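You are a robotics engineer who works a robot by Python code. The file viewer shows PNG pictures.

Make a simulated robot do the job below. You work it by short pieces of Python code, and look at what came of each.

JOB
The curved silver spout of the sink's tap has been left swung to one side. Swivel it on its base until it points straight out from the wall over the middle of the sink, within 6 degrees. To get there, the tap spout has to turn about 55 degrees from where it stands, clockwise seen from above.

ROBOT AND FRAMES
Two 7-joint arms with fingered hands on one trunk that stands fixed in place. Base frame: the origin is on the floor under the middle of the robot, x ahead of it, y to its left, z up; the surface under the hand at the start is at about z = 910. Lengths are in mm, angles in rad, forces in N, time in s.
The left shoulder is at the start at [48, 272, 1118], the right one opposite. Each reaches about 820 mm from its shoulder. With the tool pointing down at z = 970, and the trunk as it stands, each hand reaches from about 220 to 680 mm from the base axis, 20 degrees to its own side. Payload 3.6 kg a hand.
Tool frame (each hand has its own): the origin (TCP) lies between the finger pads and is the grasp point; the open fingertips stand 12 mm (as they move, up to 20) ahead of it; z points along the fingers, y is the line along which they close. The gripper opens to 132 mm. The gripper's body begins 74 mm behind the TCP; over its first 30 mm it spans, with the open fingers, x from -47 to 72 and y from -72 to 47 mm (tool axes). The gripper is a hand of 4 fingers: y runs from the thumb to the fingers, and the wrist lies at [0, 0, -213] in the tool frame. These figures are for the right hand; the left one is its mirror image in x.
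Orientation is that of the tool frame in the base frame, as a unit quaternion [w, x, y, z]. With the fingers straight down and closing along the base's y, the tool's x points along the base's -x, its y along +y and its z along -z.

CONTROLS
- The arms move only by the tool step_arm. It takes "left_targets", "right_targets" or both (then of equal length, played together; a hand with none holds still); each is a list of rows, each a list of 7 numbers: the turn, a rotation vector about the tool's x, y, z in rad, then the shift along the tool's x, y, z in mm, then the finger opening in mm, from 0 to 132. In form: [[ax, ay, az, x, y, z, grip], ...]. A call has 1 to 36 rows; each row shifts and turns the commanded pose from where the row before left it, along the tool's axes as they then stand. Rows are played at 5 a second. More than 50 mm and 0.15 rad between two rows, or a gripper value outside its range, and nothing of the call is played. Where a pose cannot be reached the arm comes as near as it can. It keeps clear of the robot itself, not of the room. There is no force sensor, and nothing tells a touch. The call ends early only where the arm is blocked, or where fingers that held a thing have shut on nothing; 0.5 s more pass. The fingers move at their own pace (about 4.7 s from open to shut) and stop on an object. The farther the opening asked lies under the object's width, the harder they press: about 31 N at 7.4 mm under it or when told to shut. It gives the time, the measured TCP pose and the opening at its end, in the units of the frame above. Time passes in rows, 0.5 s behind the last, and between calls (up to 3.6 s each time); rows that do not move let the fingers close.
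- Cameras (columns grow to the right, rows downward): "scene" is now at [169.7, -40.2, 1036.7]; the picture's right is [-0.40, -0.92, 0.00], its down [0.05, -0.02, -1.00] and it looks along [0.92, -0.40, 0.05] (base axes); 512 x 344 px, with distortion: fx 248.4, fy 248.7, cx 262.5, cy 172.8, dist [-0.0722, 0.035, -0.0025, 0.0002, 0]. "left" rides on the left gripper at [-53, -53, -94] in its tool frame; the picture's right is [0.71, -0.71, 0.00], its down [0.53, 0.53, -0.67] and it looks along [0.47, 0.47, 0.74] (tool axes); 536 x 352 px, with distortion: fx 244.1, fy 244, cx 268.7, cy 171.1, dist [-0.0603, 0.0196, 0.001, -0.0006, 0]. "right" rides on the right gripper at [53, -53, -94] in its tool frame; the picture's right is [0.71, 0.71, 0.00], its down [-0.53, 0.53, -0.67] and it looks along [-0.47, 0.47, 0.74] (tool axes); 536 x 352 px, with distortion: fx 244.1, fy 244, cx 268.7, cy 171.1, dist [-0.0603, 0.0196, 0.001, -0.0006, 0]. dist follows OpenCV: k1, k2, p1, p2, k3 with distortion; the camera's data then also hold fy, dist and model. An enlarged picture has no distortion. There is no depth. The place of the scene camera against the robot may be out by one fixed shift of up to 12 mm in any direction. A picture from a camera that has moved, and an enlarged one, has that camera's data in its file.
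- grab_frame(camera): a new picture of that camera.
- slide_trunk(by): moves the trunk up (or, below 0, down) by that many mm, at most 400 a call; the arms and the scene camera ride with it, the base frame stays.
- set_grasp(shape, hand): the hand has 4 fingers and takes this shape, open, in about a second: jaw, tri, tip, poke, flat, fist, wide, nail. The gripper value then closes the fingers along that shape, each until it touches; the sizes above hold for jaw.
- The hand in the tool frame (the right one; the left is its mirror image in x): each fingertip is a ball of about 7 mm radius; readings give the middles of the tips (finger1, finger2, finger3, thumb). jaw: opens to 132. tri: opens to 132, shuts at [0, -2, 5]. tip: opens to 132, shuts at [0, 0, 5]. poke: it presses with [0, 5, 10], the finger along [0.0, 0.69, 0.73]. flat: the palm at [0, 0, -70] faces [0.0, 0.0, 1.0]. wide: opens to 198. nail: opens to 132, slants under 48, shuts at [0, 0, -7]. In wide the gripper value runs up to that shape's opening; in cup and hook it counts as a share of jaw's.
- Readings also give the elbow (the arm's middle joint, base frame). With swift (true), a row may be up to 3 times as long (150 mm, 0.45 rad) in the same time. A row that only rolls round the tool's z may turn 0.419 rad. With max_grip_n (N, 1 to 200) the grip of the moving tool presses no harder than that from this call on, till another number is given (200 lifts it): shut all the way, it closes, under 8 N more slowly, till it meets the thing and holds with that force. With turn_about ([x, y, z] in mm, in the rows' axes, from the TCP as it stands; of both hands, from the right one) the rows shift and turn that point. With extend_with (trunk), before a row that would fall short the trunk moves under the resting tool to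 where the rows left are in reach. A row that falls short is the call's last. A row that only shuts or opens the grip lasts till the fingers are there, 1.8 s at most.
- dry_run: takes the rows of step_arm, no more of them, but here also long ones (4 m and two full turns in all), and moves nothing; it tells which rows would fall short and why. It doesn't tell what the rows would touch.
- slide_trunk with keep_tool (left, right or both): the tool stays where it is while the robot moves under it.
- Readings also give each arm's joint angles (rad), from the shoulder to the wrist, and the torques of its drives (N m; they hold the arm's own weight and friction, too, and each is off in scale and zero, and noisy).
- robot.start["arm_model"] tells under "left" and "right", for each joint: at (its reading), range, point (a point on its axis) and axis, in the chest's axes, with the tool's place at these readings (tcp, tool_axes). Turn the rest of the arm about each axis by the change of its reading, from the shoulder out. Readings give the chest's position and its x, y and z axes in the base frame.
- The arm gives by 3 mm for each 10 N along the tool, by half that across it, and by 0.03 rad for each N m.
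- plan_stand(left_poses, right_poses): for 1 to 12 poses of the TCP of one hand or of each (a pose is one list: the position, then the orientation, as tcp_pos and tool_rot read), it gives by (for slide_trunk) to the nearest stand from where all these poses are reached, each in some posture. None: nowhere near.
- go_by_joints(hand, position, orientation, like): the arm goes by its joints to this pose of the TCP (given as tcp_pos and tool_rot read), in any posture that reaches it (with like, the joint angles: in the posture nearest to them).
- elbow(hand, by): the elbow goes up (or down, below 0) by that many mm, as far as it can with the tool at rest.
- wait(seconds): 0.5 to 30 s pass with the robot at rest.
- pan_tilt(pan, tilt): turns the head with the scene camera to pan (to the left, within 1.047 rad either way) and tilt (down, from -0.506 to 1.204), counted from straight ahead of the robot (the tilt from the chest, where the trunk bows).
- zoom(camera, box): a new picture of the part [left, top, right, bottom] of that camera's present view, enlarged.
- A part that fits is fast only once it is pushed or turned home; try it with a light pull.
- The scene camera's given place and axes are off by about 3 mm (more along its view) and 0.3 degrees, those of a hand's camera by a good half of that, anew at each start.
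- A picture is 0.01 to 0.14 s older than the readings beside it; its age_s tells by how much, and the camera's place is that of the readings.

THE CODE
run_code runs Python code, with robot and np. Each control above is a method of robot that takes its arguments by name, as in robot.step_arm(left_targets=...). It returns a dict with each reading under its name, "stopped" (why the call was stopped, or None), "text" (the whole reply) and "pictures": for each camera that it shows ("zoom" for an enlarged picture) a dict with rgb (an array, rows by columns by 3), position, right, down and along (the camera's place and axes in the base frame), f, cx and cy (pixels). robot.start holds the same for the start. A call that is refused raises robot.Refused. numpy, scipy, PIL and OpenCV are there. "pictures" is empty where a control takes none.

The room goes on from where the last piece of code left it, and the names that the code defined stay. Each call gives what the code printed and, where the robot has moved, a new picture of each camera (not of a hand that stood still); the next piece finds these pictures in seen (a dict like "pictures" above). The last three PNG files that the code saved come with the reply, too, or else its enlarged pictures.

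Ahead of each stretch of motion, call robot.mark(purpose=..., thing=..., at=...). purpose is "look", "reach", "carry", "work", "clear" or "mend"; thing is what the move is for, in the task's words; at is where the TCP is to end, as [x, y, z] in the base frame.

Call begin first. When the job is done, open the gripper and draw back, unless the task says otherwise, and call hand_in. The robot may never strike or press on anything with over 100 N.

Request:
begin()

```text
The code runs in /workdir/runs/start0.
clock: 0.0
left_tcp_pos: [351.8, -51.0, 1245.0]
left_tool_rot: [0.0, 0.0, 1.0, -0.001]
left_grip_width: 132.0
left_shape: jaw
left_fingertips: [[-73.3, 0.1, 5.1], [0.3, 72.7, 5.0], [72.7, 0.1, 4.4], [-0.2, -72.9, 4.8]]
left_joint angles: [2.356, 0.342, -1.119, 0.963, -0.997, 2.011, -0.216]
left_joint torques: [11.28, 5.66, 3.99, -1.83, -0.09, 0.03, 0.01]
left_elbow: [270.4, 193.1, 1324.0]
right_tcp_pos: [263.3, -324.7, 1286.2]
right_tool_rot: [0.001, 0.001, 1.0, 0.001]
right_grip_width: 131.9
right_shape: jaw
right_fingertips: [[71.9, 0.1, 4.7], [0.5, 71.8, 5.5], [-72.2, 0.0, 5.0], [0.1, -73.6, 5.5]]
right_joint angles: [0.166, 2.56, 0.562, 1.524, -0.463, 1.998, 2.101]
right_joint torques: [3.79, 4.99, 2.3, -3.16, -0.08, 0.09, -0.01]
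right_elbow: [38.6, -438.8, 1356.7]
trunk travel left (down, up): [-363.0, 313.0]
chest position: [12.9, 0.6, 1085.4]
chest axes: [[0.9984, 0.0, -0.0562], [0.0, 1.0, 0.0], [0.0562, 0.0, 0.9984]]
head pan, tilt: [-0.41, -0.051]
at 0 s; pictures: scene, right, left
```

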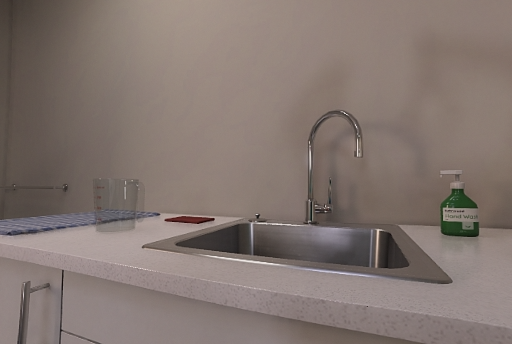

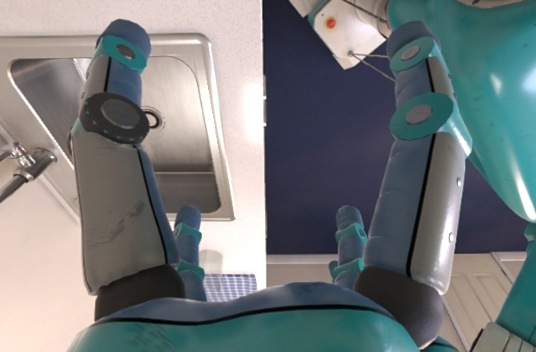

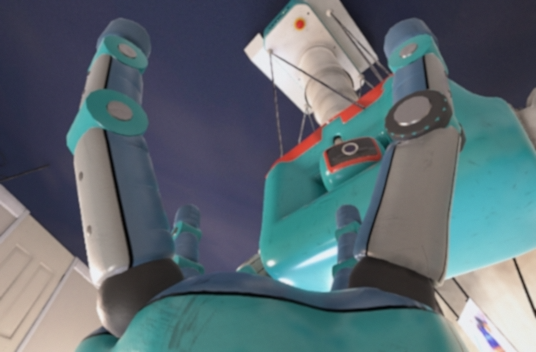

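```python
import numpy as np, cv2
from PIL import Image
st=robot.start
print({k:v for k,v in st.items() if k not in('pictures','text')})
for c,p in st['pictures'].items():
    print(c,{k:v for k,v in p.items() if k!='rgb'})
z1=robot.zoom(camera='scene',box=[270,95,400,240])
z2=robot.zoom(camera='right',box=[0,110,110,230])
z3=robot.zoom(camera='scene',box=[130,170,470,330])
for z in (z1,z2,z3):
    print({k:(v if k!='rgb' else v.shape) for k,v in z['pictures']['zoom'].items()})
```

```text
{'stopped': None, 'clock': 0.0, 'left_tcp_pos': [351.8, -51.0, 1245.0], 'left_tool_rot': [0.0, 0.0, 1.0, -0.001], 'left_grip_width': 132.0, 'left_shape': 'jaw', 'left_fingertips': [[-73.3, 0.1, 5.1], [0.3, 72.7, 5.0], [72.7, 0.1, 4.4], [-0.2, -72.9, 4.8]], 'left_joint angles': [2.356, 0.342, -1.119, 0.963, -0.997, 2.011, -0.216], 'left_joint torques': [11.28, 5.66, 3.99, -1.83, -0.09, 0.03, 0.01], 'left_elbow': [270.4, 193.1, 1324.0], 'right_tcp_pos': [263.3, -324.7, 1286.2], 'right_tool_rot': [0.001, 0.001, 1.0, 0.001], 'right_grip_width': 131.9, 'right_shape': 'jaw', 'right_fingertips': [[71.9, 0.1, 4.7], [0.5, 71.8, 5.5], [-72.2, 0.0, 5.0], [0.1, -73.6, 5.5]], 'right_joint angles': [0.166, 2.56, 0.562, 1.524, -0.463, 1.998, 2.101], 'right_joint torques': [3.79, 4.99, 2.3, -3.16, -0.08, 0.09, -0.01], 'right_elbow': [38.6, -438.8, 1356.7], 'trunk travel left (down, up)': [-363.0, 313.0], 'chest position': [12.9, 0.6, 1085.4], 'chest axes': [[0.9984, 0.0, -0.0562], [0.0, 1.0, 0.0], [0.0562, 0.0, 0.9984]], 'head pan, tilt': [-0.41, -0.051], 'arm_model': {'left': {'at': [2.35637, 0.34243, -1.11928, 0.96377, -0.99658, 2.01097, -0.21712], 'range': [[-1.15192, 2.96706], [-0.40143, 2.56563], [-2.56563, 2.56563], [0.03491, 2.51327], [-2.86234, 2.86234], [-2.00713, 2.00713], [-3.00197, 3.00197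]], 'point': [[19.2, 214.6, 1.5], [33.4, 272.5, 34.3], [99.5, 256.8, 98.7], [245.4, 192.1, 250.5], [282.8, 122.7, 306.4], [316.4, -50.2, 392.1], [319.5, -50.3, 337.2]], 'axis': [[0.0002, -0.9554, -0.2955], [-0.7077, -0.2089, 0.6749], [-0.7059, 0.1682, -0.6881], [0.65, -0.2323, -0.7236], [-0.1715, 0.8828, -0.4374], [0.9747, 0.2167, 0.0553], [-0.0569, 0.001, 0.9984]], 'slides': [False, False, False, False, False, False, False], 'tcp': [328.5, -50.4, 179.5], 'tool_axes': [[-0.9984, -0.0014, -0.0569], [-0.0013, 1.0, -0.0011], [0.0569, -0.001, -0.9984]]}, 'right': {'at': [0.1665, 2.56075, 0.56147, 1.52385, -0.46234, 1.99788, 2.10085], 'range': [[-1.15192, 2.96706], [-0.40143, 2.56563], [-2.56563, 2.56563], [0.03491, 2.51327], [-2.86234, 2.86234], [-2.00713, 2.00713], [-3.00197, 3.00197]], 'point': [[19.2, -214.5, 1.5], [22.6, -282.5, 1.7], [12.6, -334.1, 79.2], [11.8, -440.3, 272.2], [77.8, -414.8, 338.1], [226.7, -325.0, 428.1], [229.9, -324.9, 373.2]], 'axis': [[-0.0002, -0.9553, 0.2956], [-0.9861, -0.049, -0.159], [-0.106, -0.5512, 0.8276], [-0.6335, 0.6789, 0.3711], [0.7606, 0.4585, 0.4596], [-0.5037, 0.8634, -0.0278], [0.0577, 0.0015, -0.9983]], 'slides': [False, False, False, False, False, False, False], 'tcp': [239.0, -324.7, 215.6], 'tool_axes': [[-0.9983, 0.0013, -0.0577], [0.0012, 1.0, 0.0016], [0.0577, 0.0015, -0.9983]]}}}
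scene {'position': array([ 169.7,  -40.2, 1036.7]), 'right': array([-3.995e-01, -9.167e-01,  2.000e-04]), 'down': array([ 0.0463, -0.0204, -0.9987]), 'along': array([ 0.9156, -0.3989,  0.0506]), 'f': 248.4, 'cx': 262.5, 'cy': 172.8, 'fy': 248.7, 'dist': array([-0.0722,  0.035 , -0.0025,  0.0002,  0.    ]), 'model': 'radial', 'age_s': 0.023}
right {'position': array([ 210.8, -378.1, 1380.2]), 'right': array([-0.7054,  0.7088,  0.    ]), 'down': array([0.5264, 0.5238, 0.6697]), 'along': array([ 0.4747,  0.4724, -0.7426]), 'f': 244.1, 'cx': 268.7, 'cy': 171.1, 'fy': 244.0, 'dist': array([-0.0603,  0.0196,  0.001 , -0.0006,  0.    ]), 'model': 'radial', 'age_s': 0.033}
left {'position': array([ 402.6, -104. , 1338.6]), 'right': array([-0.7058, -0.7084,  0.0021]), 'down': array([-0.5267,  0.5268,  0.6671]), 'along': array([-0.4736,  0.4697, -0.745 ]), 'f': 244.1, 'cx': 268.7, 'cy': 171.1, 'fy': 244.0, 'dist': array([-0.0603,  0.0196,  0.001 , -0.0006,  0.    ]), 'model': 'radial', 'age_s': 0.03}
{'position': array([ 169.7,  -40.2, 1036.7]), 'right': array([-3.995e-01, -9.167e-01,  2.000e-04]), 'down': array([ 0.0463, -0.0204, -0.9987]), 'along': array([ 0.9156, -0.3989,  0.0506]), 'f': 579.0, 'cx': 82.9, 'cy': 184.5, 'age_s': 0.023, 'rgb': (346, 512, 3)}
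{'position': array([ 210.8, -378.1, 1380.2]), 'right': array([-0.7054,  0.7088,  0.    ]), 'down': array([0.5264, 0.5238, 0.6697]), 'along': array([ 0.4747,  0.4724, -0.7426]), 'f': 681.6, 'cx': 811.5, 'cy': 179.6, 'age_s': 0.033, 'rgb': (351, 536, 3)}
{'position': array([ 169.7,  -40.2, 1036.7]), 'right': array([-3.995e-01, -9.167e-01,  2.000e-04]), 'down': array([ 0.0463, -0.0204, -0.9987]), 'along': array([ 0.9156, -0.3989,  0.0506]), 'f': 359.5, 'cx': 199.3, 'cy': 76.9, 'age_s': 0.023, 'rgb': (346, 512, 3)}
at 0 s; pictures: 002_zoom.png, 003_zoom.png, 004_zoom.png
```

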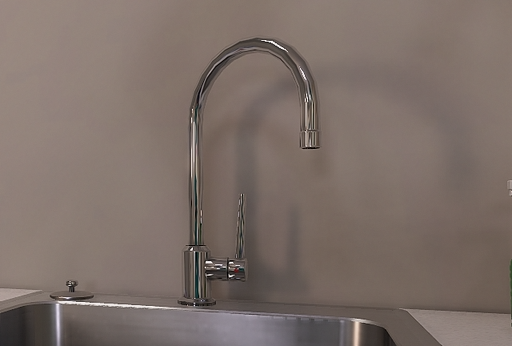

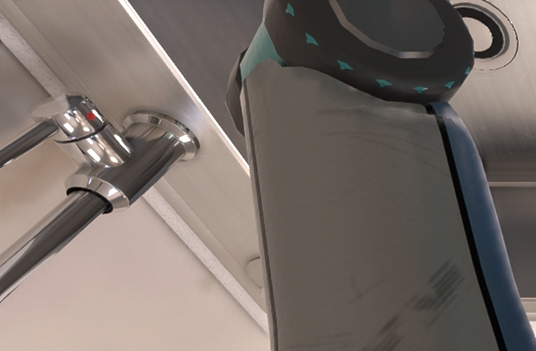

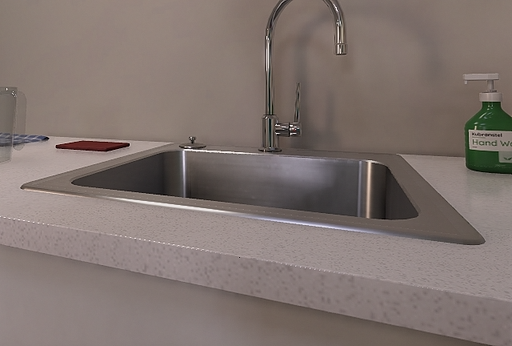

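```python
def ray(p,u,v):
    if 'dist' in p and p.get('dist') is not None:
        K=np.array([[p['f'],0,p['cx']],[0,p.get('fy',p['f']),p['cy']],[0,0,1]])
        x,y=cv2.undistortPoints(np.array([[[u,v]]],float),K,np.array(p['dist'],float))[0,0]
    else:
        x,y=(u-p['cx'])/p['f'],(v-p['cy'])/p['f']
    d=np.array(p['along'])+x*np.array(p['right'])+y*np.array(p['down'])
    return np.array(p['position'],float),d/np.linalg.norm(d)
def onz(p,u,v,z):
    o,d=ray(p,u,v); return o+d*(z-o[2])/d[2]
def tri(rs):
    A=np.zeros((3,3));b=np.zeros(3)
    for o,d in rs:
        M=np.eye(3)-np.outer(d,d);A+=M;b+=M@o
    x=np.linalg.solve(A,b)
    return x,[np.linalg.norm(np.cross(x-o,d)) for o,d in rs]
def proj(p,X):
    X=np.atleast_2d(np.array(X,float))-np.array(p['position'])
    x=X@np.array(p['right']);y=X@np.array(p['down']);z=X@np.array(p['along'])
    x=x/z;y=y/z
    if p.get('dist') is not None:
        k1,k2,p1,p2,k3=p['dist'];r2=x*x+y*y
        s=1+k1*r2+k2*r2**2+k3*r2**3
        x,y=x*s+2*p1*x*y+p2*(r2+2*x*x),y*s+p1*(r2+2*y*y)+2*p2*x*y
    return np.c_[p['cx']+p['f']*x,p['cy']+p.get('fy',p['f'])*y]
np.set_printoptions(precision=2,suppress=True)
Z1,Z2,Z3=[z['pictures']['zoom'] for z in (z1,z2,z3)]
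S0=st['pictures']['scene'];R0=st['pictures']['right']
print('base',tri([ray(Z1,196.5,302),ray(Z2,163,138)]))
print('collar',tri([ray(Z1,196,246),ray(Z2,90,201)]))
for uv in [(20,187),(486,243),(398,154),(175,144)]:
    print(uv,onz(Z3,*uv,912))
for uv in [(211,35),(235,220),(0,37),(263,10),(266,270),(150,119)]:
    print(uv,onz(R0,*uv,912))
za=robot.zoom(camera='scene',box=[295,102,381,168])['pictures']['zoom']
zb=robot.zoom(camera='scene',box=[275,170,361,232])['pictures']['zoom']
zc=robot.zoom(camera='right',box=[0,0,300,240])['pictures']['zoom']
```

```text
base (array([ 870.13, -519.09,  913.17]), [np.float64(3.385118887076276), np.float64(3.3851188870764464)])
collar (array([ 870.95, -519.93,  992.58]), [np.float64(3.229864158525732), np.float64(3.229864158525527)])
(20, 187) [721.04 -14.78 912.  ]
(486, 243) [ 357.47 -386.18  912.  ]
(398, 154) [ 707.27 -734.31  912.  ]
(175, 144) [1043.07 -353.05  912.  ]
(211, 35) [ 354.33 -376.96  912.  ]
(235, 220) [732.98  -8.84 912.  ]
(0, 37) [ 618.53 -646.38  912.  ]
(263, 10) [ 263.52 -338.69  912.  ]
(266, 270) [907.43 299.56 912.  ]
(150, 119) [ 584.44 -373.59  912.  ]
at 0 s; pictures: 005_zoom.png, 006_zoom.png, 007_zoom.png
```

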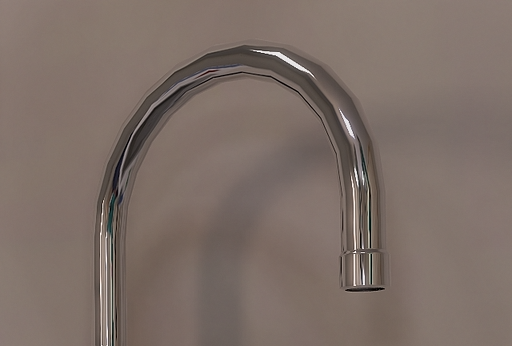

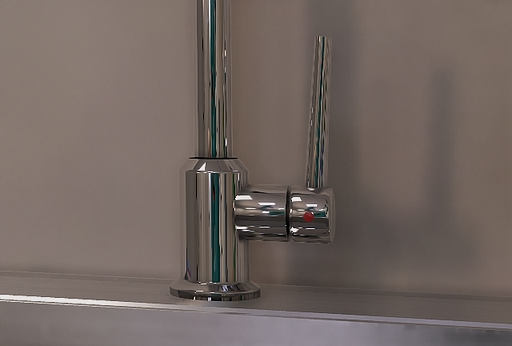

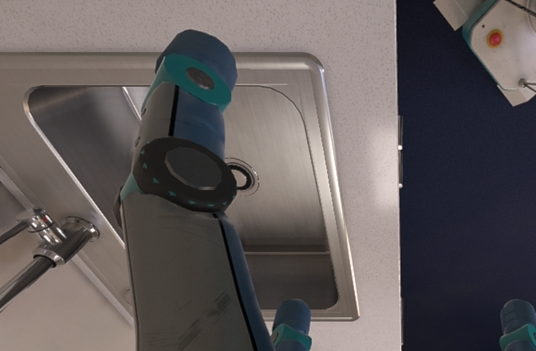

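```python
B=np.array([870.5,-519.5])
o,d=ray(za,364.5,289)
for a in (180,185,190,195,200):
    u=np.array([np.cos(np.radians(a)),np.sin(np.radians(a))])
    t,R=np.linalg.solve(np.c_[d[:2],-u],B-o[:2])
    n=np.array([-u[1],u[0],0]);B3=np.r_[B,0]
    def onplane(p,uu,vv):
        o_,d_=ray(p,uu,vv);X=o_+d_*((B3-o_)@n)/(d_@n);return np.array([(X-B3)[:2]@u,X[2]])
    print(a,R,o+t*d,'top',onplane(za,247,58),'collar',onplane(za,364,252),'bend',onplane(za,362,190),onplane(za,110,232), 'depth',(o+t*d-o)@za['along'])
print((np.r_[B,1130]-o)@za['along'],za['f'])
Image.fromarray(za['rgb']).resize((1536,1038),Image.BICUBIC).save('a.png')
```

```text
180 223.1633723084819 [ 647.34 -519.5  1108.6 ] top [ 140.3  1246.93] collar [ 223.31 1126.97] bend [ 222.81 1157.99] [   6.42 1168.57] depth 632.1552406737056
185 206.05123476128992 [ 665.23 -537.46 1111.3 ] top [ 127.77 1251.81] collar [ 206.2  1130.36] bend [ 205.71 1162.53] [   5.72 1168.71] depth 655.8410126162872
190 192.73890101983972 [ 680.69 -552.97 1113.63] top [ 118.11 1255.93] collar [ 192.88 1133.28] bend [ 192.41 1166.45] [   5.2  1168.82] depth 676.2976386602301
195 182.34586038672606 [ 694.37 -566.69 1115.68] top [ 110.6  1259.49] collar [ 182.48 1135.87] bend [ 182.03 1169.91] [   4.79 1168.92] depth 694.4008113051967
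200 174.27479435981843 [ 706.74 -579.11 1117.55] top [ 104.73 1262.64] collar [ 174.41 1138.21] bend [ 173.96 1173.05] [   4.48 1169.  ] depth 710.7697263154424
837.56623 1279.6
at 0 s; pictures: a.png
```

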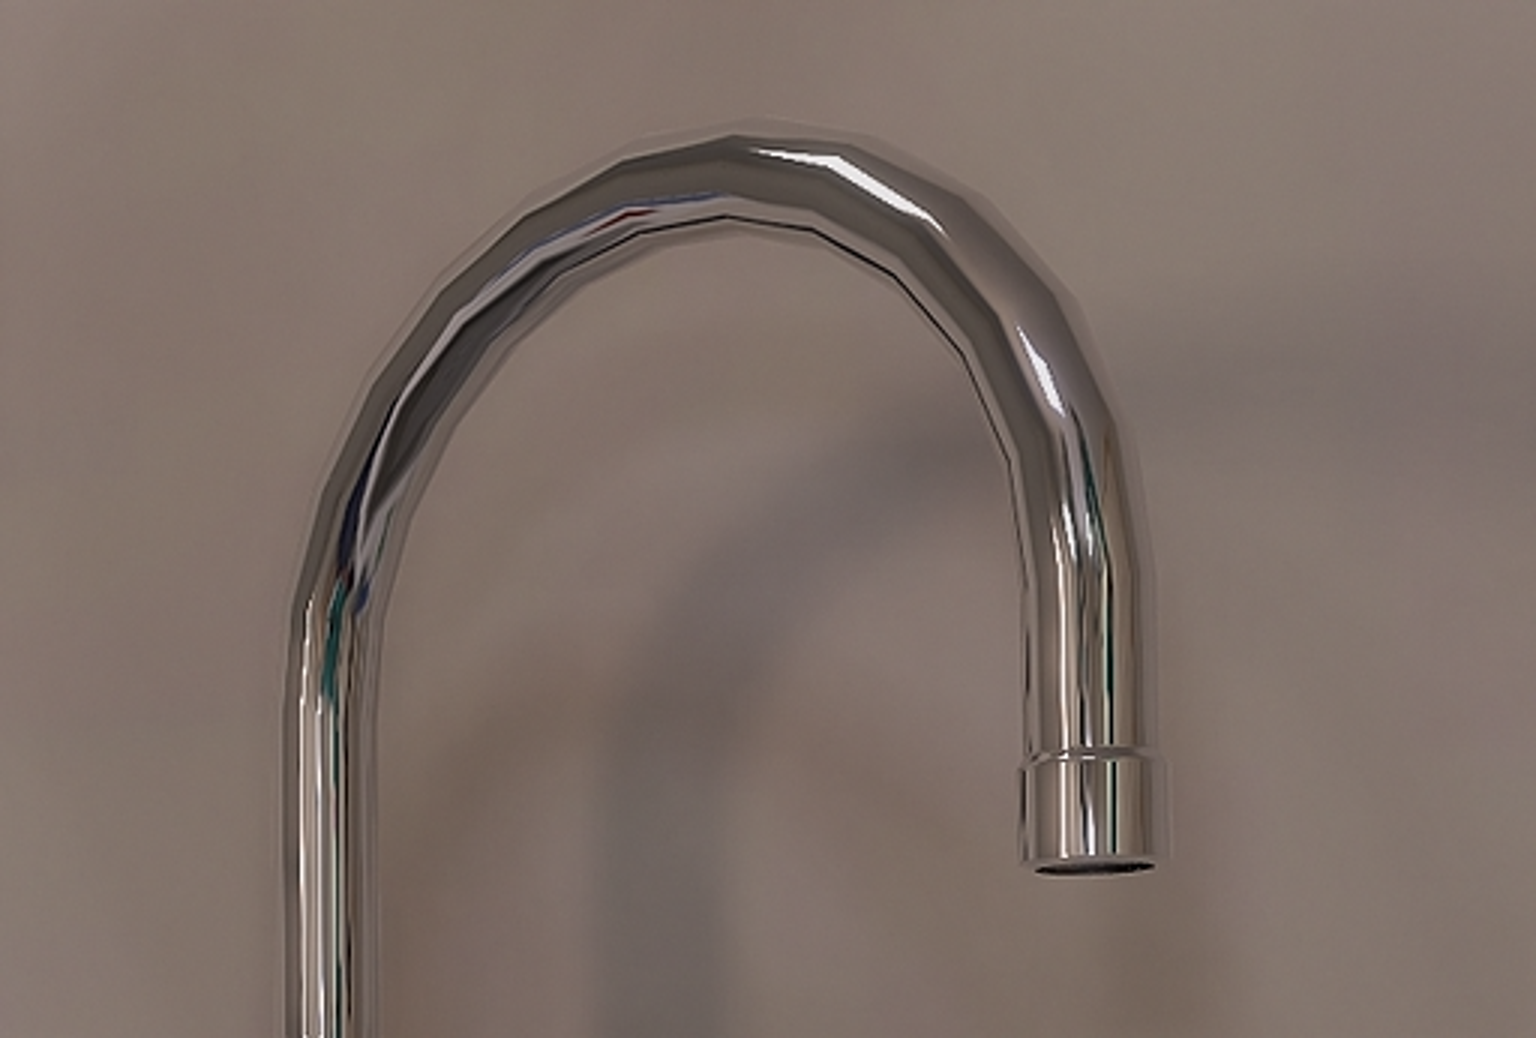

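```python
from scipy.spatial.transform import Rotation as Rot, Slerp
def q2R(q): return Rot.from_quat([q[1],q[2],q[3],q[0]])
def R2q(R):
    x,y,z,w=R.as_quat();return [w,x,y,z]
def ori(yaw,roll,pitch=0):
    # tool z horizontal at yaw; pitch>0 is down
    return Rot.from_euler('z',yaw,degrees=True)*Rot.from_euler('y',90+pitch,degrees=True)*Rot.from_euler('z',roll,degrees=True)
def rows_from(p0,R0_,poses):
    rows=[];p,R=np.array(p0,float),R0_
    for (p1,R1,g) in poses:
        rows.append([*map(float,(R.inv()*R1).as_rotvec()),*map(float,R.inv().apply(np.array(p1)-p)),float(g)])
        p,R=np.array(p1,float),R1
    return rows
def line(p0,Ra,p1,Rb,g0,g1,n,ease=False):
    s=Slerp([0,1],Rot.concatenate([Ra,Rb]));out=[]
    w=np.ones(n)
    if ease and n>=5: w[0]=w[-1]=0.4;w[1]=w[-2]=0.8
    for t in np.clip(np.cumsum(w)/w.sum(),0,1):
        out.append((np.array(p0)*(1-t)+np.array(p1)*t,s(t),g0+(g1-g0)*t))
    return out
def onarc(a,R,z): return np.r_[B+R*np.array([np.cos(np.radians(a)),np.sin(np.radians(a))]),z]
print('soap',onz(S0,460,235,910))
p0=np.array(st['right_tcp_pos']);Rs=q2R(st['right_tool_rot'])
for roll in (-135,-45,45,135):
    R1=ori(10,roll)
    ang=(Rs.inv()*R1).magnitude()
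    print('ROLL',roll,'cam offset',R1.apply([53,-53,-94]),'angle',ang)
    n=int(np.ceil(ang/0.145+1.6))
    poses=line(p0,Rs,onarc(190,270,1150),R1,132,110,n,True)
    poses+=[(onarc(190,230,1150),R1,110),(onarc(190,190,1150),R1,110)]
    for a in np.linspace(190,135,9)[1:]:
        poses.append((onarc(a,190,1150),ori(a-180,roll),110))
    r=robot.dry_run(right_targets=rows_from(p0,Rs,poses))
    print(len(poses),{k:v for k,v in r.items() if k!='pictures'})
```

```text
soap [ 530.59 -739.52  910.  ]
ROLL -135 cam offset [-92.57 -16.32  74.95] angle 2.715055178294403
31 {'stopped': None, 'text': 'right hand would fall short: row 27, 28, 29, 30, 31 (row 27: joint 5 at its end (1 is at the shoulder); short by 22.0 mm and 0.105 rad; another posture of the arm reaches the last pose; with extend_with the robot looks for a place from which the rows are in reach)\nright fingertips at the last pose, as now bent (base frame): [[704.0, -424.0, 1201.0], [704.0, -424.0, 1100.0], [776.0, -352.0, 1100.0], [776.0, -352.0, 1202.0]]', 'right hand would fall short': 'row 27, 28, 29, 30, 31 (row 27: joint 5 at its end (1 is at the shoulder); short by 22.0 mm and 0.105 rad; another posture of the arm reaches the last pose; with extend_with the robot looks for a place from which the rows are in reach)', 'right fingertips at the last pose, as now bent (base frame)': [[704.0, -424.0, 1201.0], [704.0, -424.0, 1100.0], [776.0, -352.0, 1100.0], [776.0, -352.0, 1202.0]]}
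ROLL -45 cam offset [-79.56 -90.14  -0.  ] angle 1.7853125887764716
24 {'stopped': None, 'text': 'every row is in reach\nright fingertips at the last pose, as now bent (base frame): [[704.0, -424.0, 1100.0], [776.0, -352.0, 1100.0], [776.0, -352.0, 1202.0], [704.0, -425.0, 1203.0]]', 'every row is in reach': '', 'right fingertips at the last pose, as now bent (base frame)': [[704.0, -424.0, 1100.0], [776.0, -352.0, 1100.0], [776.0, -352.0, 1202.0], [704.0, -425.0, 1203.0]]}
ROLL 45 cam offset [-92.57 -16.32 -74.95] angle 1.6581852627060967
24 {'stopped': None, 'text': 'every row is in reach\nright fingertips at the last pose, as now bent (base frame): [[776.0, -352.0, 1100.0], [776.0, -352.0, 1202.0], [704.0, -424.0, 1202.0], [703.0, -425.0, 1099.0]]', 'every row is in reach': '', 'right fingertips at the last pose, as now bent (base frame)': [[776.0, -352.0, 1100.0], [776.0, -352.0, 1202.0], [704.0, -424.0, 1202.0], [703.0, -425.0, 1099.0]]}
ROLL 135 cam offset [-105.59   57.49   -0.  ] angle 2.4731804391896524
29 {'stopped': None, 'text': 'every row is in reach\nright fingertips at the last pose, as now bent (base frame): [[776.0, -352.0, 1201.0], [704.0, -424.0, 1201.0], [704.0, -424.0, 1100.0], [776.0, -352.0, 1099.0]]', 'every row is in reach': '', 'right fingertips at the last pose, as now bent (base frame)': [[776.0, -352.0, 1201.0], [704.0, -424.0, 1201.0], [704.0, -424.0, 1100.0], [776.0, -352.0, 1099.0]]}
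at 0 s; pictures: scene
```

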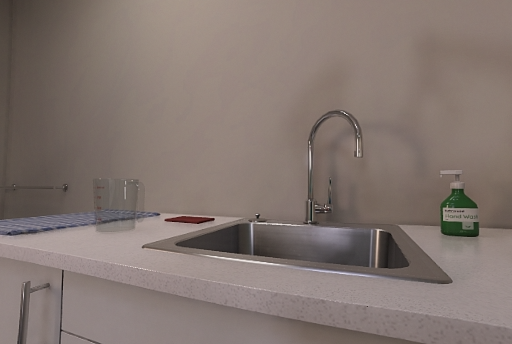

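```python
ROLL=-45
pre=onarc(190,270,1150);R1=ori(10,ROLL)
robot.mark(purpose='reach',thing='tap spout',at=[float(v) for v in onarc(190,190,1150)])
poses=line(p0,Rs,pre,R1,132,92,14,True)
r1=robot.step_arm(right_targets=rows_from(p0,Rs,poses))
print(r1['text'])
```

```text
clock: 4.1
left_tcp_pos: [351.7, -50.8, 1244.8]
left_tool_rot: [0.0, 0.0, 1.0, 0.0]
left_grip_width: 132.0
left_shape: jaw
left_fingertips: [[-73.3, 0.1, 5.1], [0.3, 72.7, 5.0], [72.7, 0.1, 4.4], [-0.2, -72.9, 4.8]]
left_joint angles: [2.358, 0.344, -1.119, 0.962, -0.997, 2.012, -0.216]
left_joint torques: [10.85, 6.14, 3.84, -1.79, -0.07, -0.03, 0.0]
left_elbow: [271.0, 193.5, 1320.5]
right_tcp_pos: [583.7, -554.1, 1167.3]
right_tool_rot: [0.649, -0.31, 0.664, -0.204]
right_grip_width: 90.0
right_shape: jaw
right_fingertips: [[52.0, -0.8, 4.2], [0.3, 51.4, 5.6], [-51.4, 0.6, 4.9], [-0.1, -52.1, 5.7]]
right_joint angles: [0.337, 1.6, 0.009, 1.599, -1.513, 0.346, 0.817]
right_joint torques: [6.96, 12.49, 6.55, 0.57, -0.13, -0.53, 0.01]
right_elbow: [94.4, -590.4, 1105.4]
right joints allow a turn about the tool's z of: [4.363, -3.84]
trunk travel left (down, up): [-362.0, 314.0]
chest position: [12.0, 0.3, 1084.8]
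chest axes: [[0.9984, -0.0001, -0.0568], [0.0001, 1.0, 0.0002], [0.0568, -0.0002, 0.9984]]
head pan, tilt: [-0.41, -0.051]
stopped in row 14 (right hand): the arm was blocked; the commanded pose is now the measured one
at 4 s; pictures: scene, right
```

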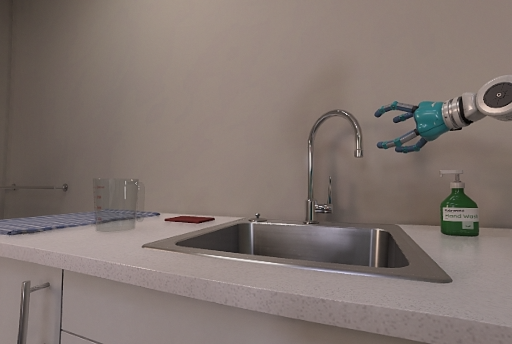

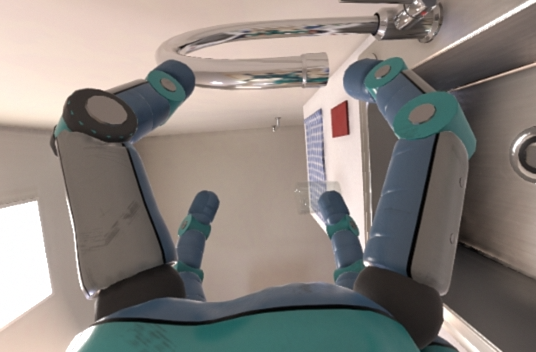

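```python
S1=seen['scene'];H1=seen['right']
zh1=robot.zoom(camera='right',box=[140,0,350,130])['pictures']['zoom']
zh1b=robot.zoom(camera='right',box=[290,0,460,110])['pictures']['zoom']
zs1=robot.zoom(camera='scene',box=[295,70,470,190])['pictures']['zoom']
robot.mark(purpose='look',thing='room around the right elbow',at=r1['right_tcp_pos'])
r2=robot.pan_tilt(pan=-1.04,tilt=-0.051)
print(r2['text'])
```

```text
clock: 5.2
left_tcp_pos: [351.8, -50.6, 1244.7]
left_tool_rot: [0.0, 0.0, 1.0, -0.001]
left_grip_width: 132.0
left_shape: jaw
left_fingertips: [[-73.3, 0.1, 5.1], [0.3, 72.7, 5.0], [72.7, 0.1, 4.4], [-0.2, -72.9, 4.8]]
left_joint angles: [2.358, 0.344, -1.119, 0.963, -0.997, 2.012, -0.216]
left_joint torques: [11.37, 5.7, 3.85, -1.77, -0.07, 0.0, -0.01]
left_elbow: [271.0, 193.5, 1320.5]
right_tcp_pos: [583.6, -553.8, 1167.5]
right_tool_rot: [0.649, -0.311, 0.663, -0.205]
right_grip_width: 90.0
right_shape: jaw
right_fingertips: [[52.0, -0.8, 4.2], [0.3, 51.4, 5.6], [-51.4, 0.6, 4.9], [-0.1, -52.1, 5.7]]
right_joint angles: [0.337, 1.6, 0.01, 1.599, -1.513, 0.347, 0.819]
right_joint torques: [7.39, 12.66, 6.23, 0.24, -0.08, -0.61, -0.06]
right_elbow: [94.4, -590.4, 1105.4]
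trunk travel left (down, up): [-362.0, 314.0]
chest position: [12.0, 0.4, 1084.9]
chest axes: [[0.9984, -0.0001, -0.0568], [0.0001, 1.0, 0.0001], [0.0568, -0.0001, 0.9984]]
head pan, tilt: [-0.6, -0.051]
cut short: leg 1
at 5 s; pictures: scene, 015_zoom.png, 016_zoom.png, 017_zoom.png
```

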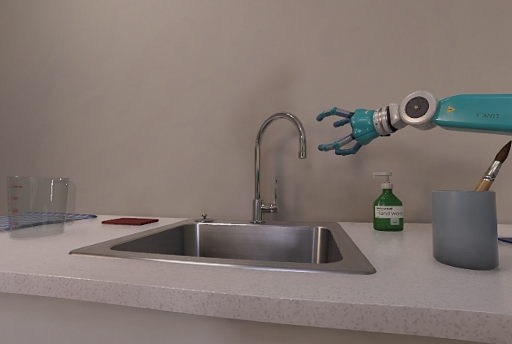

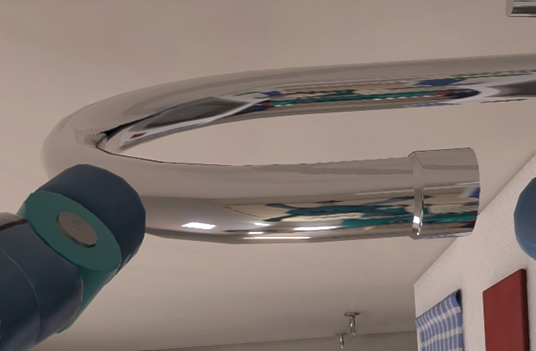

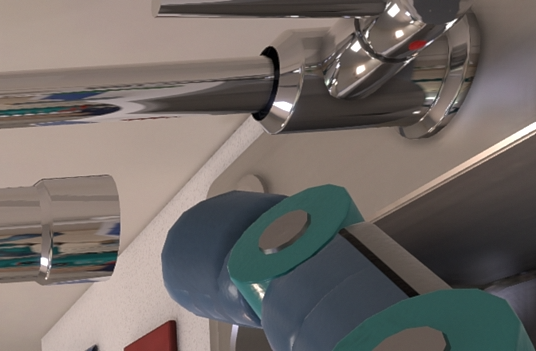

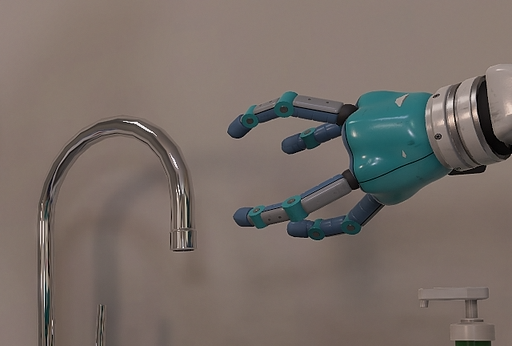

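```python
print({k:v for k,v in r2.items() if k not in ('pictures','text')})
S2=robot.grab_frame(camera='scene')
print(S2['text'])
S2=S2['pictures']['scene']
print({k:v for k,v in S2.items() if k!='rgb'})
for uv in [(434,258),(498,265),(470,269)]:
    print(uv,onz(S2,*uv,910))
zz=robot.zoom(camera='scene',box=[360,70,512,280])['pictures']['zoom']
Image.fromarray(S2['rgb']).resize((1536,1032),Image.BICUBIC).save('a.png')
Image.fromarray(zz['rgb']).resize((1536,1038),Image.BICUBIC).save('b.png')
```

```text
{'stopped': None, 'clock': 5.2, 'left_tcp_pos': [351.8, -50.6, 1244.7], 'left_tool_rot': [0.0, 0.0, 1.0, -0.001], 'left_grip_width': 132.0, 'left_shape': 'jaw', 'left_fingertips': [[-73.3, 0.1, 5.1], [0.3, 72.7, 5.0], [72.7, 0.1, 4.4], [-0.2, -72.9, 4.8]], 'left_joint angles': [2.358, 0.344, -1.119, 0.963, -0.997, 2.012, -0.216], 'left_joint torques': [11.37, 5.7, 3.85, -1.77, -0.07, 0.0, -0.01], 'left_elbow': [271.0, 193.5, 1320.5], 'right_tcp_pos': [583.6, -553.8, 1167.5], 'right_tool_rot': [0.649, -0.311, 0.663, -0.205], 'right_grip_width': 90.0, 'right_shape': 'jaw', 'right_fingertips': [[52.0, -0.8, 4.2], [0.3, 51.4, 5.6], [-51.4, 0.6, 4.9], [-0.1, -52.1, 5.7]], 'right_joint angles': [0.337, 1.6, 0.01, 1.599, -1.513, 0.347, 0.819], 'right_joint torques': [7.39, 12.66, 6.23, 0.24, -0.08, -0.61, -0.06], 'right_elbow': [94.4, -590.4, 1105.4], 'trunk travel left (down, up)': [-362.0, 314.0], 'chest position': [12.0, 0.4, 1084.9], 'chest axes': [[0.9984, -0.0001, -0.0568], [0.0001, 1.0, 0.0001], [0.0568, -0.0001, 0.9984]], 'head pan, tilt': [-0.6, -0.051], 'cut short': 'leg 1'}
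taken
{'position': array([ 160.6,  -56.9, 1035.7]), 'right': array([-0.56, -0.83,  0.  ]), 'down': array([ 0.04, -0.03, -1.  ]), 'along': array([ 0.82, -0.56,  0.05]), 'f': 248.4, 'cx': 262.5, 'cy': 172.8, 'fy': 248.7, 'dist': array([-0.07,  0.04, -0.  ,  0.  ,  0.  ]), 'model': 'radial', 'age_s': 0.022}
(434, 258) [ 340.11 -536.75  910.  ]
(498, 265) [ 266.16 -574.65  910.  ]
(470, 269) [ 285.11 -516.69  910.  ]
at 5 s; pictures: a.png, b.png
```

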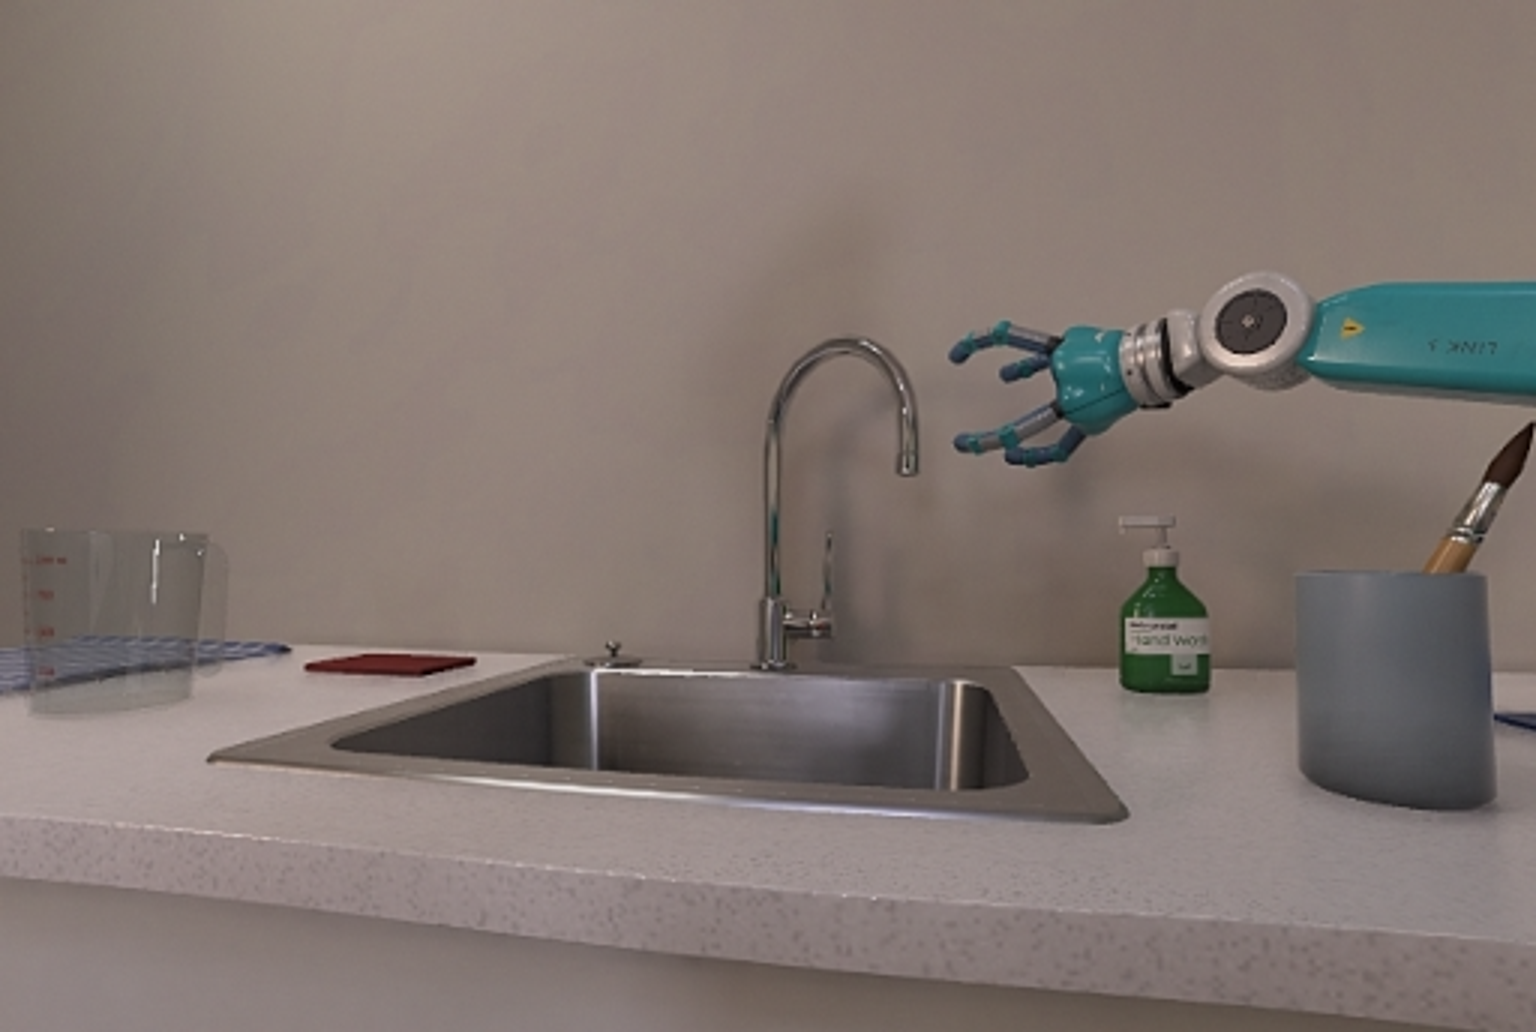

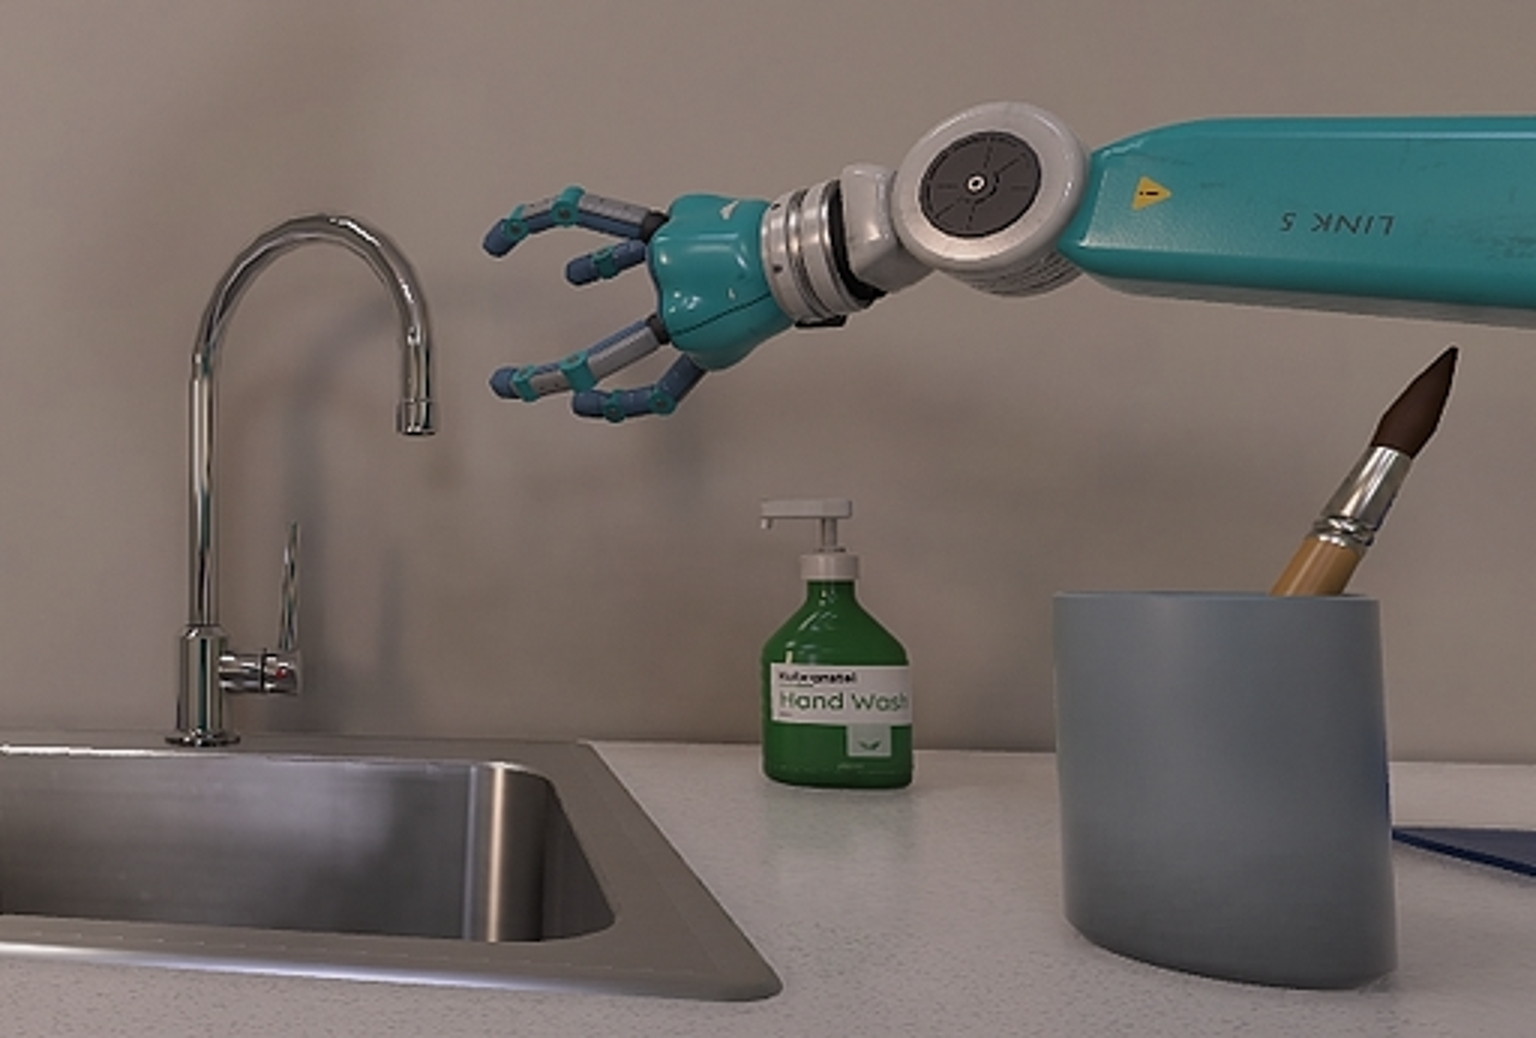

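```python
print('collar hand-only',tri([ray(Z2,90,201),ray(zh1b,268,84)]))
print('base hand-only',tri([ray(Z2,163,138),ray(zh1b,441,76)]))
print('collar',tri([ray(zb,214,158),ray(zh1b,268,84)]))
print('outlet',tri([ray(za,364.5,289),ray(zh1,476,191)]))
print('outlet collar',tri([ray(za,364,253),ray(zh1,414,194)]))
print('outlet now vs before',ray(zs1,183.5,249.5),ray(za,364.5,289))
Rn=q2R(r1['right_tool_rot']);pn=np.array(r1['right_tcp_pos'])
tips=pn+Rn.apply(r1['right_fingertips'])
print(proj(zs1,tips))
print('wrist',pn+Rn.apply([0,0,-213]), Rn.apply([0,0,1]))
o,d=ray(zz,1455/3,347/3)
for t in (470,500,530,560,590): print('brush tip',o+t*d)
Image.fromarray(zs1['rgb']).resize((1536,1038),Image.BICUBIC).save('a.png')
Image.fromarray(zh1['rgb']).resize((1608,1053),Image.BICUBIC).save('b.png')
Image.fromarray(zh1b['rgb']).resize((1608,1053),Image.BICUBIC).save('c.png')
```

```text
collar hand-only (array([ 866.49, -516.46,  995.01]), [np.float64(2.6165702581534926), np.float64(2.6165702581540313)])
base hand-only (array([ 863.8 , -515.84,  915.87]), [np.float64(4.059566763386972), np.float64(4.0595667633872505)])
collar (array([ 862.59, -517.22,  993.11]), [np.float64(0.896100716149225), np.float64(0.8961007161494035)])
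outlet (array([ 677.91, -549.99, 1113.6 ]), [np.float64(0.4287167733498817), np.float64(0.4287167733496783)])
outlet collar (array([ 678.12, -550.36, 1132.82]), [np.float64(0.5512502522460702), np.float64(0.5512502522464248)])
outlet now vs before (array([ 169.9,  -40.3, 1035.7]), array([ 0.7 , -0.7 ,  0.11])) (array([ 169.7,  -40.2, 1036.7]), array([ 0.7 , -0.7 ,  0.11]))
[[292.92 222.91]
 [240.15 212.76]
 [234.8  128.31]
 [284.71 143.37]]
wrist [ 373.14 -582.11 1183.1 ] [ 0.99  0.13 -0.07]
brush tip [ 235.85 -517.06 1094.78]
brush tip [ 240.66 -546.43 1098.55]
brush tip [ 245.46 -575.8  1102.32]
brush tip [ 250.26 -605.18 1106.09]
brush tip [ 255.07 -634.55 1109.86]
at 5 s; pictures: a.png, b.png, c.png
```

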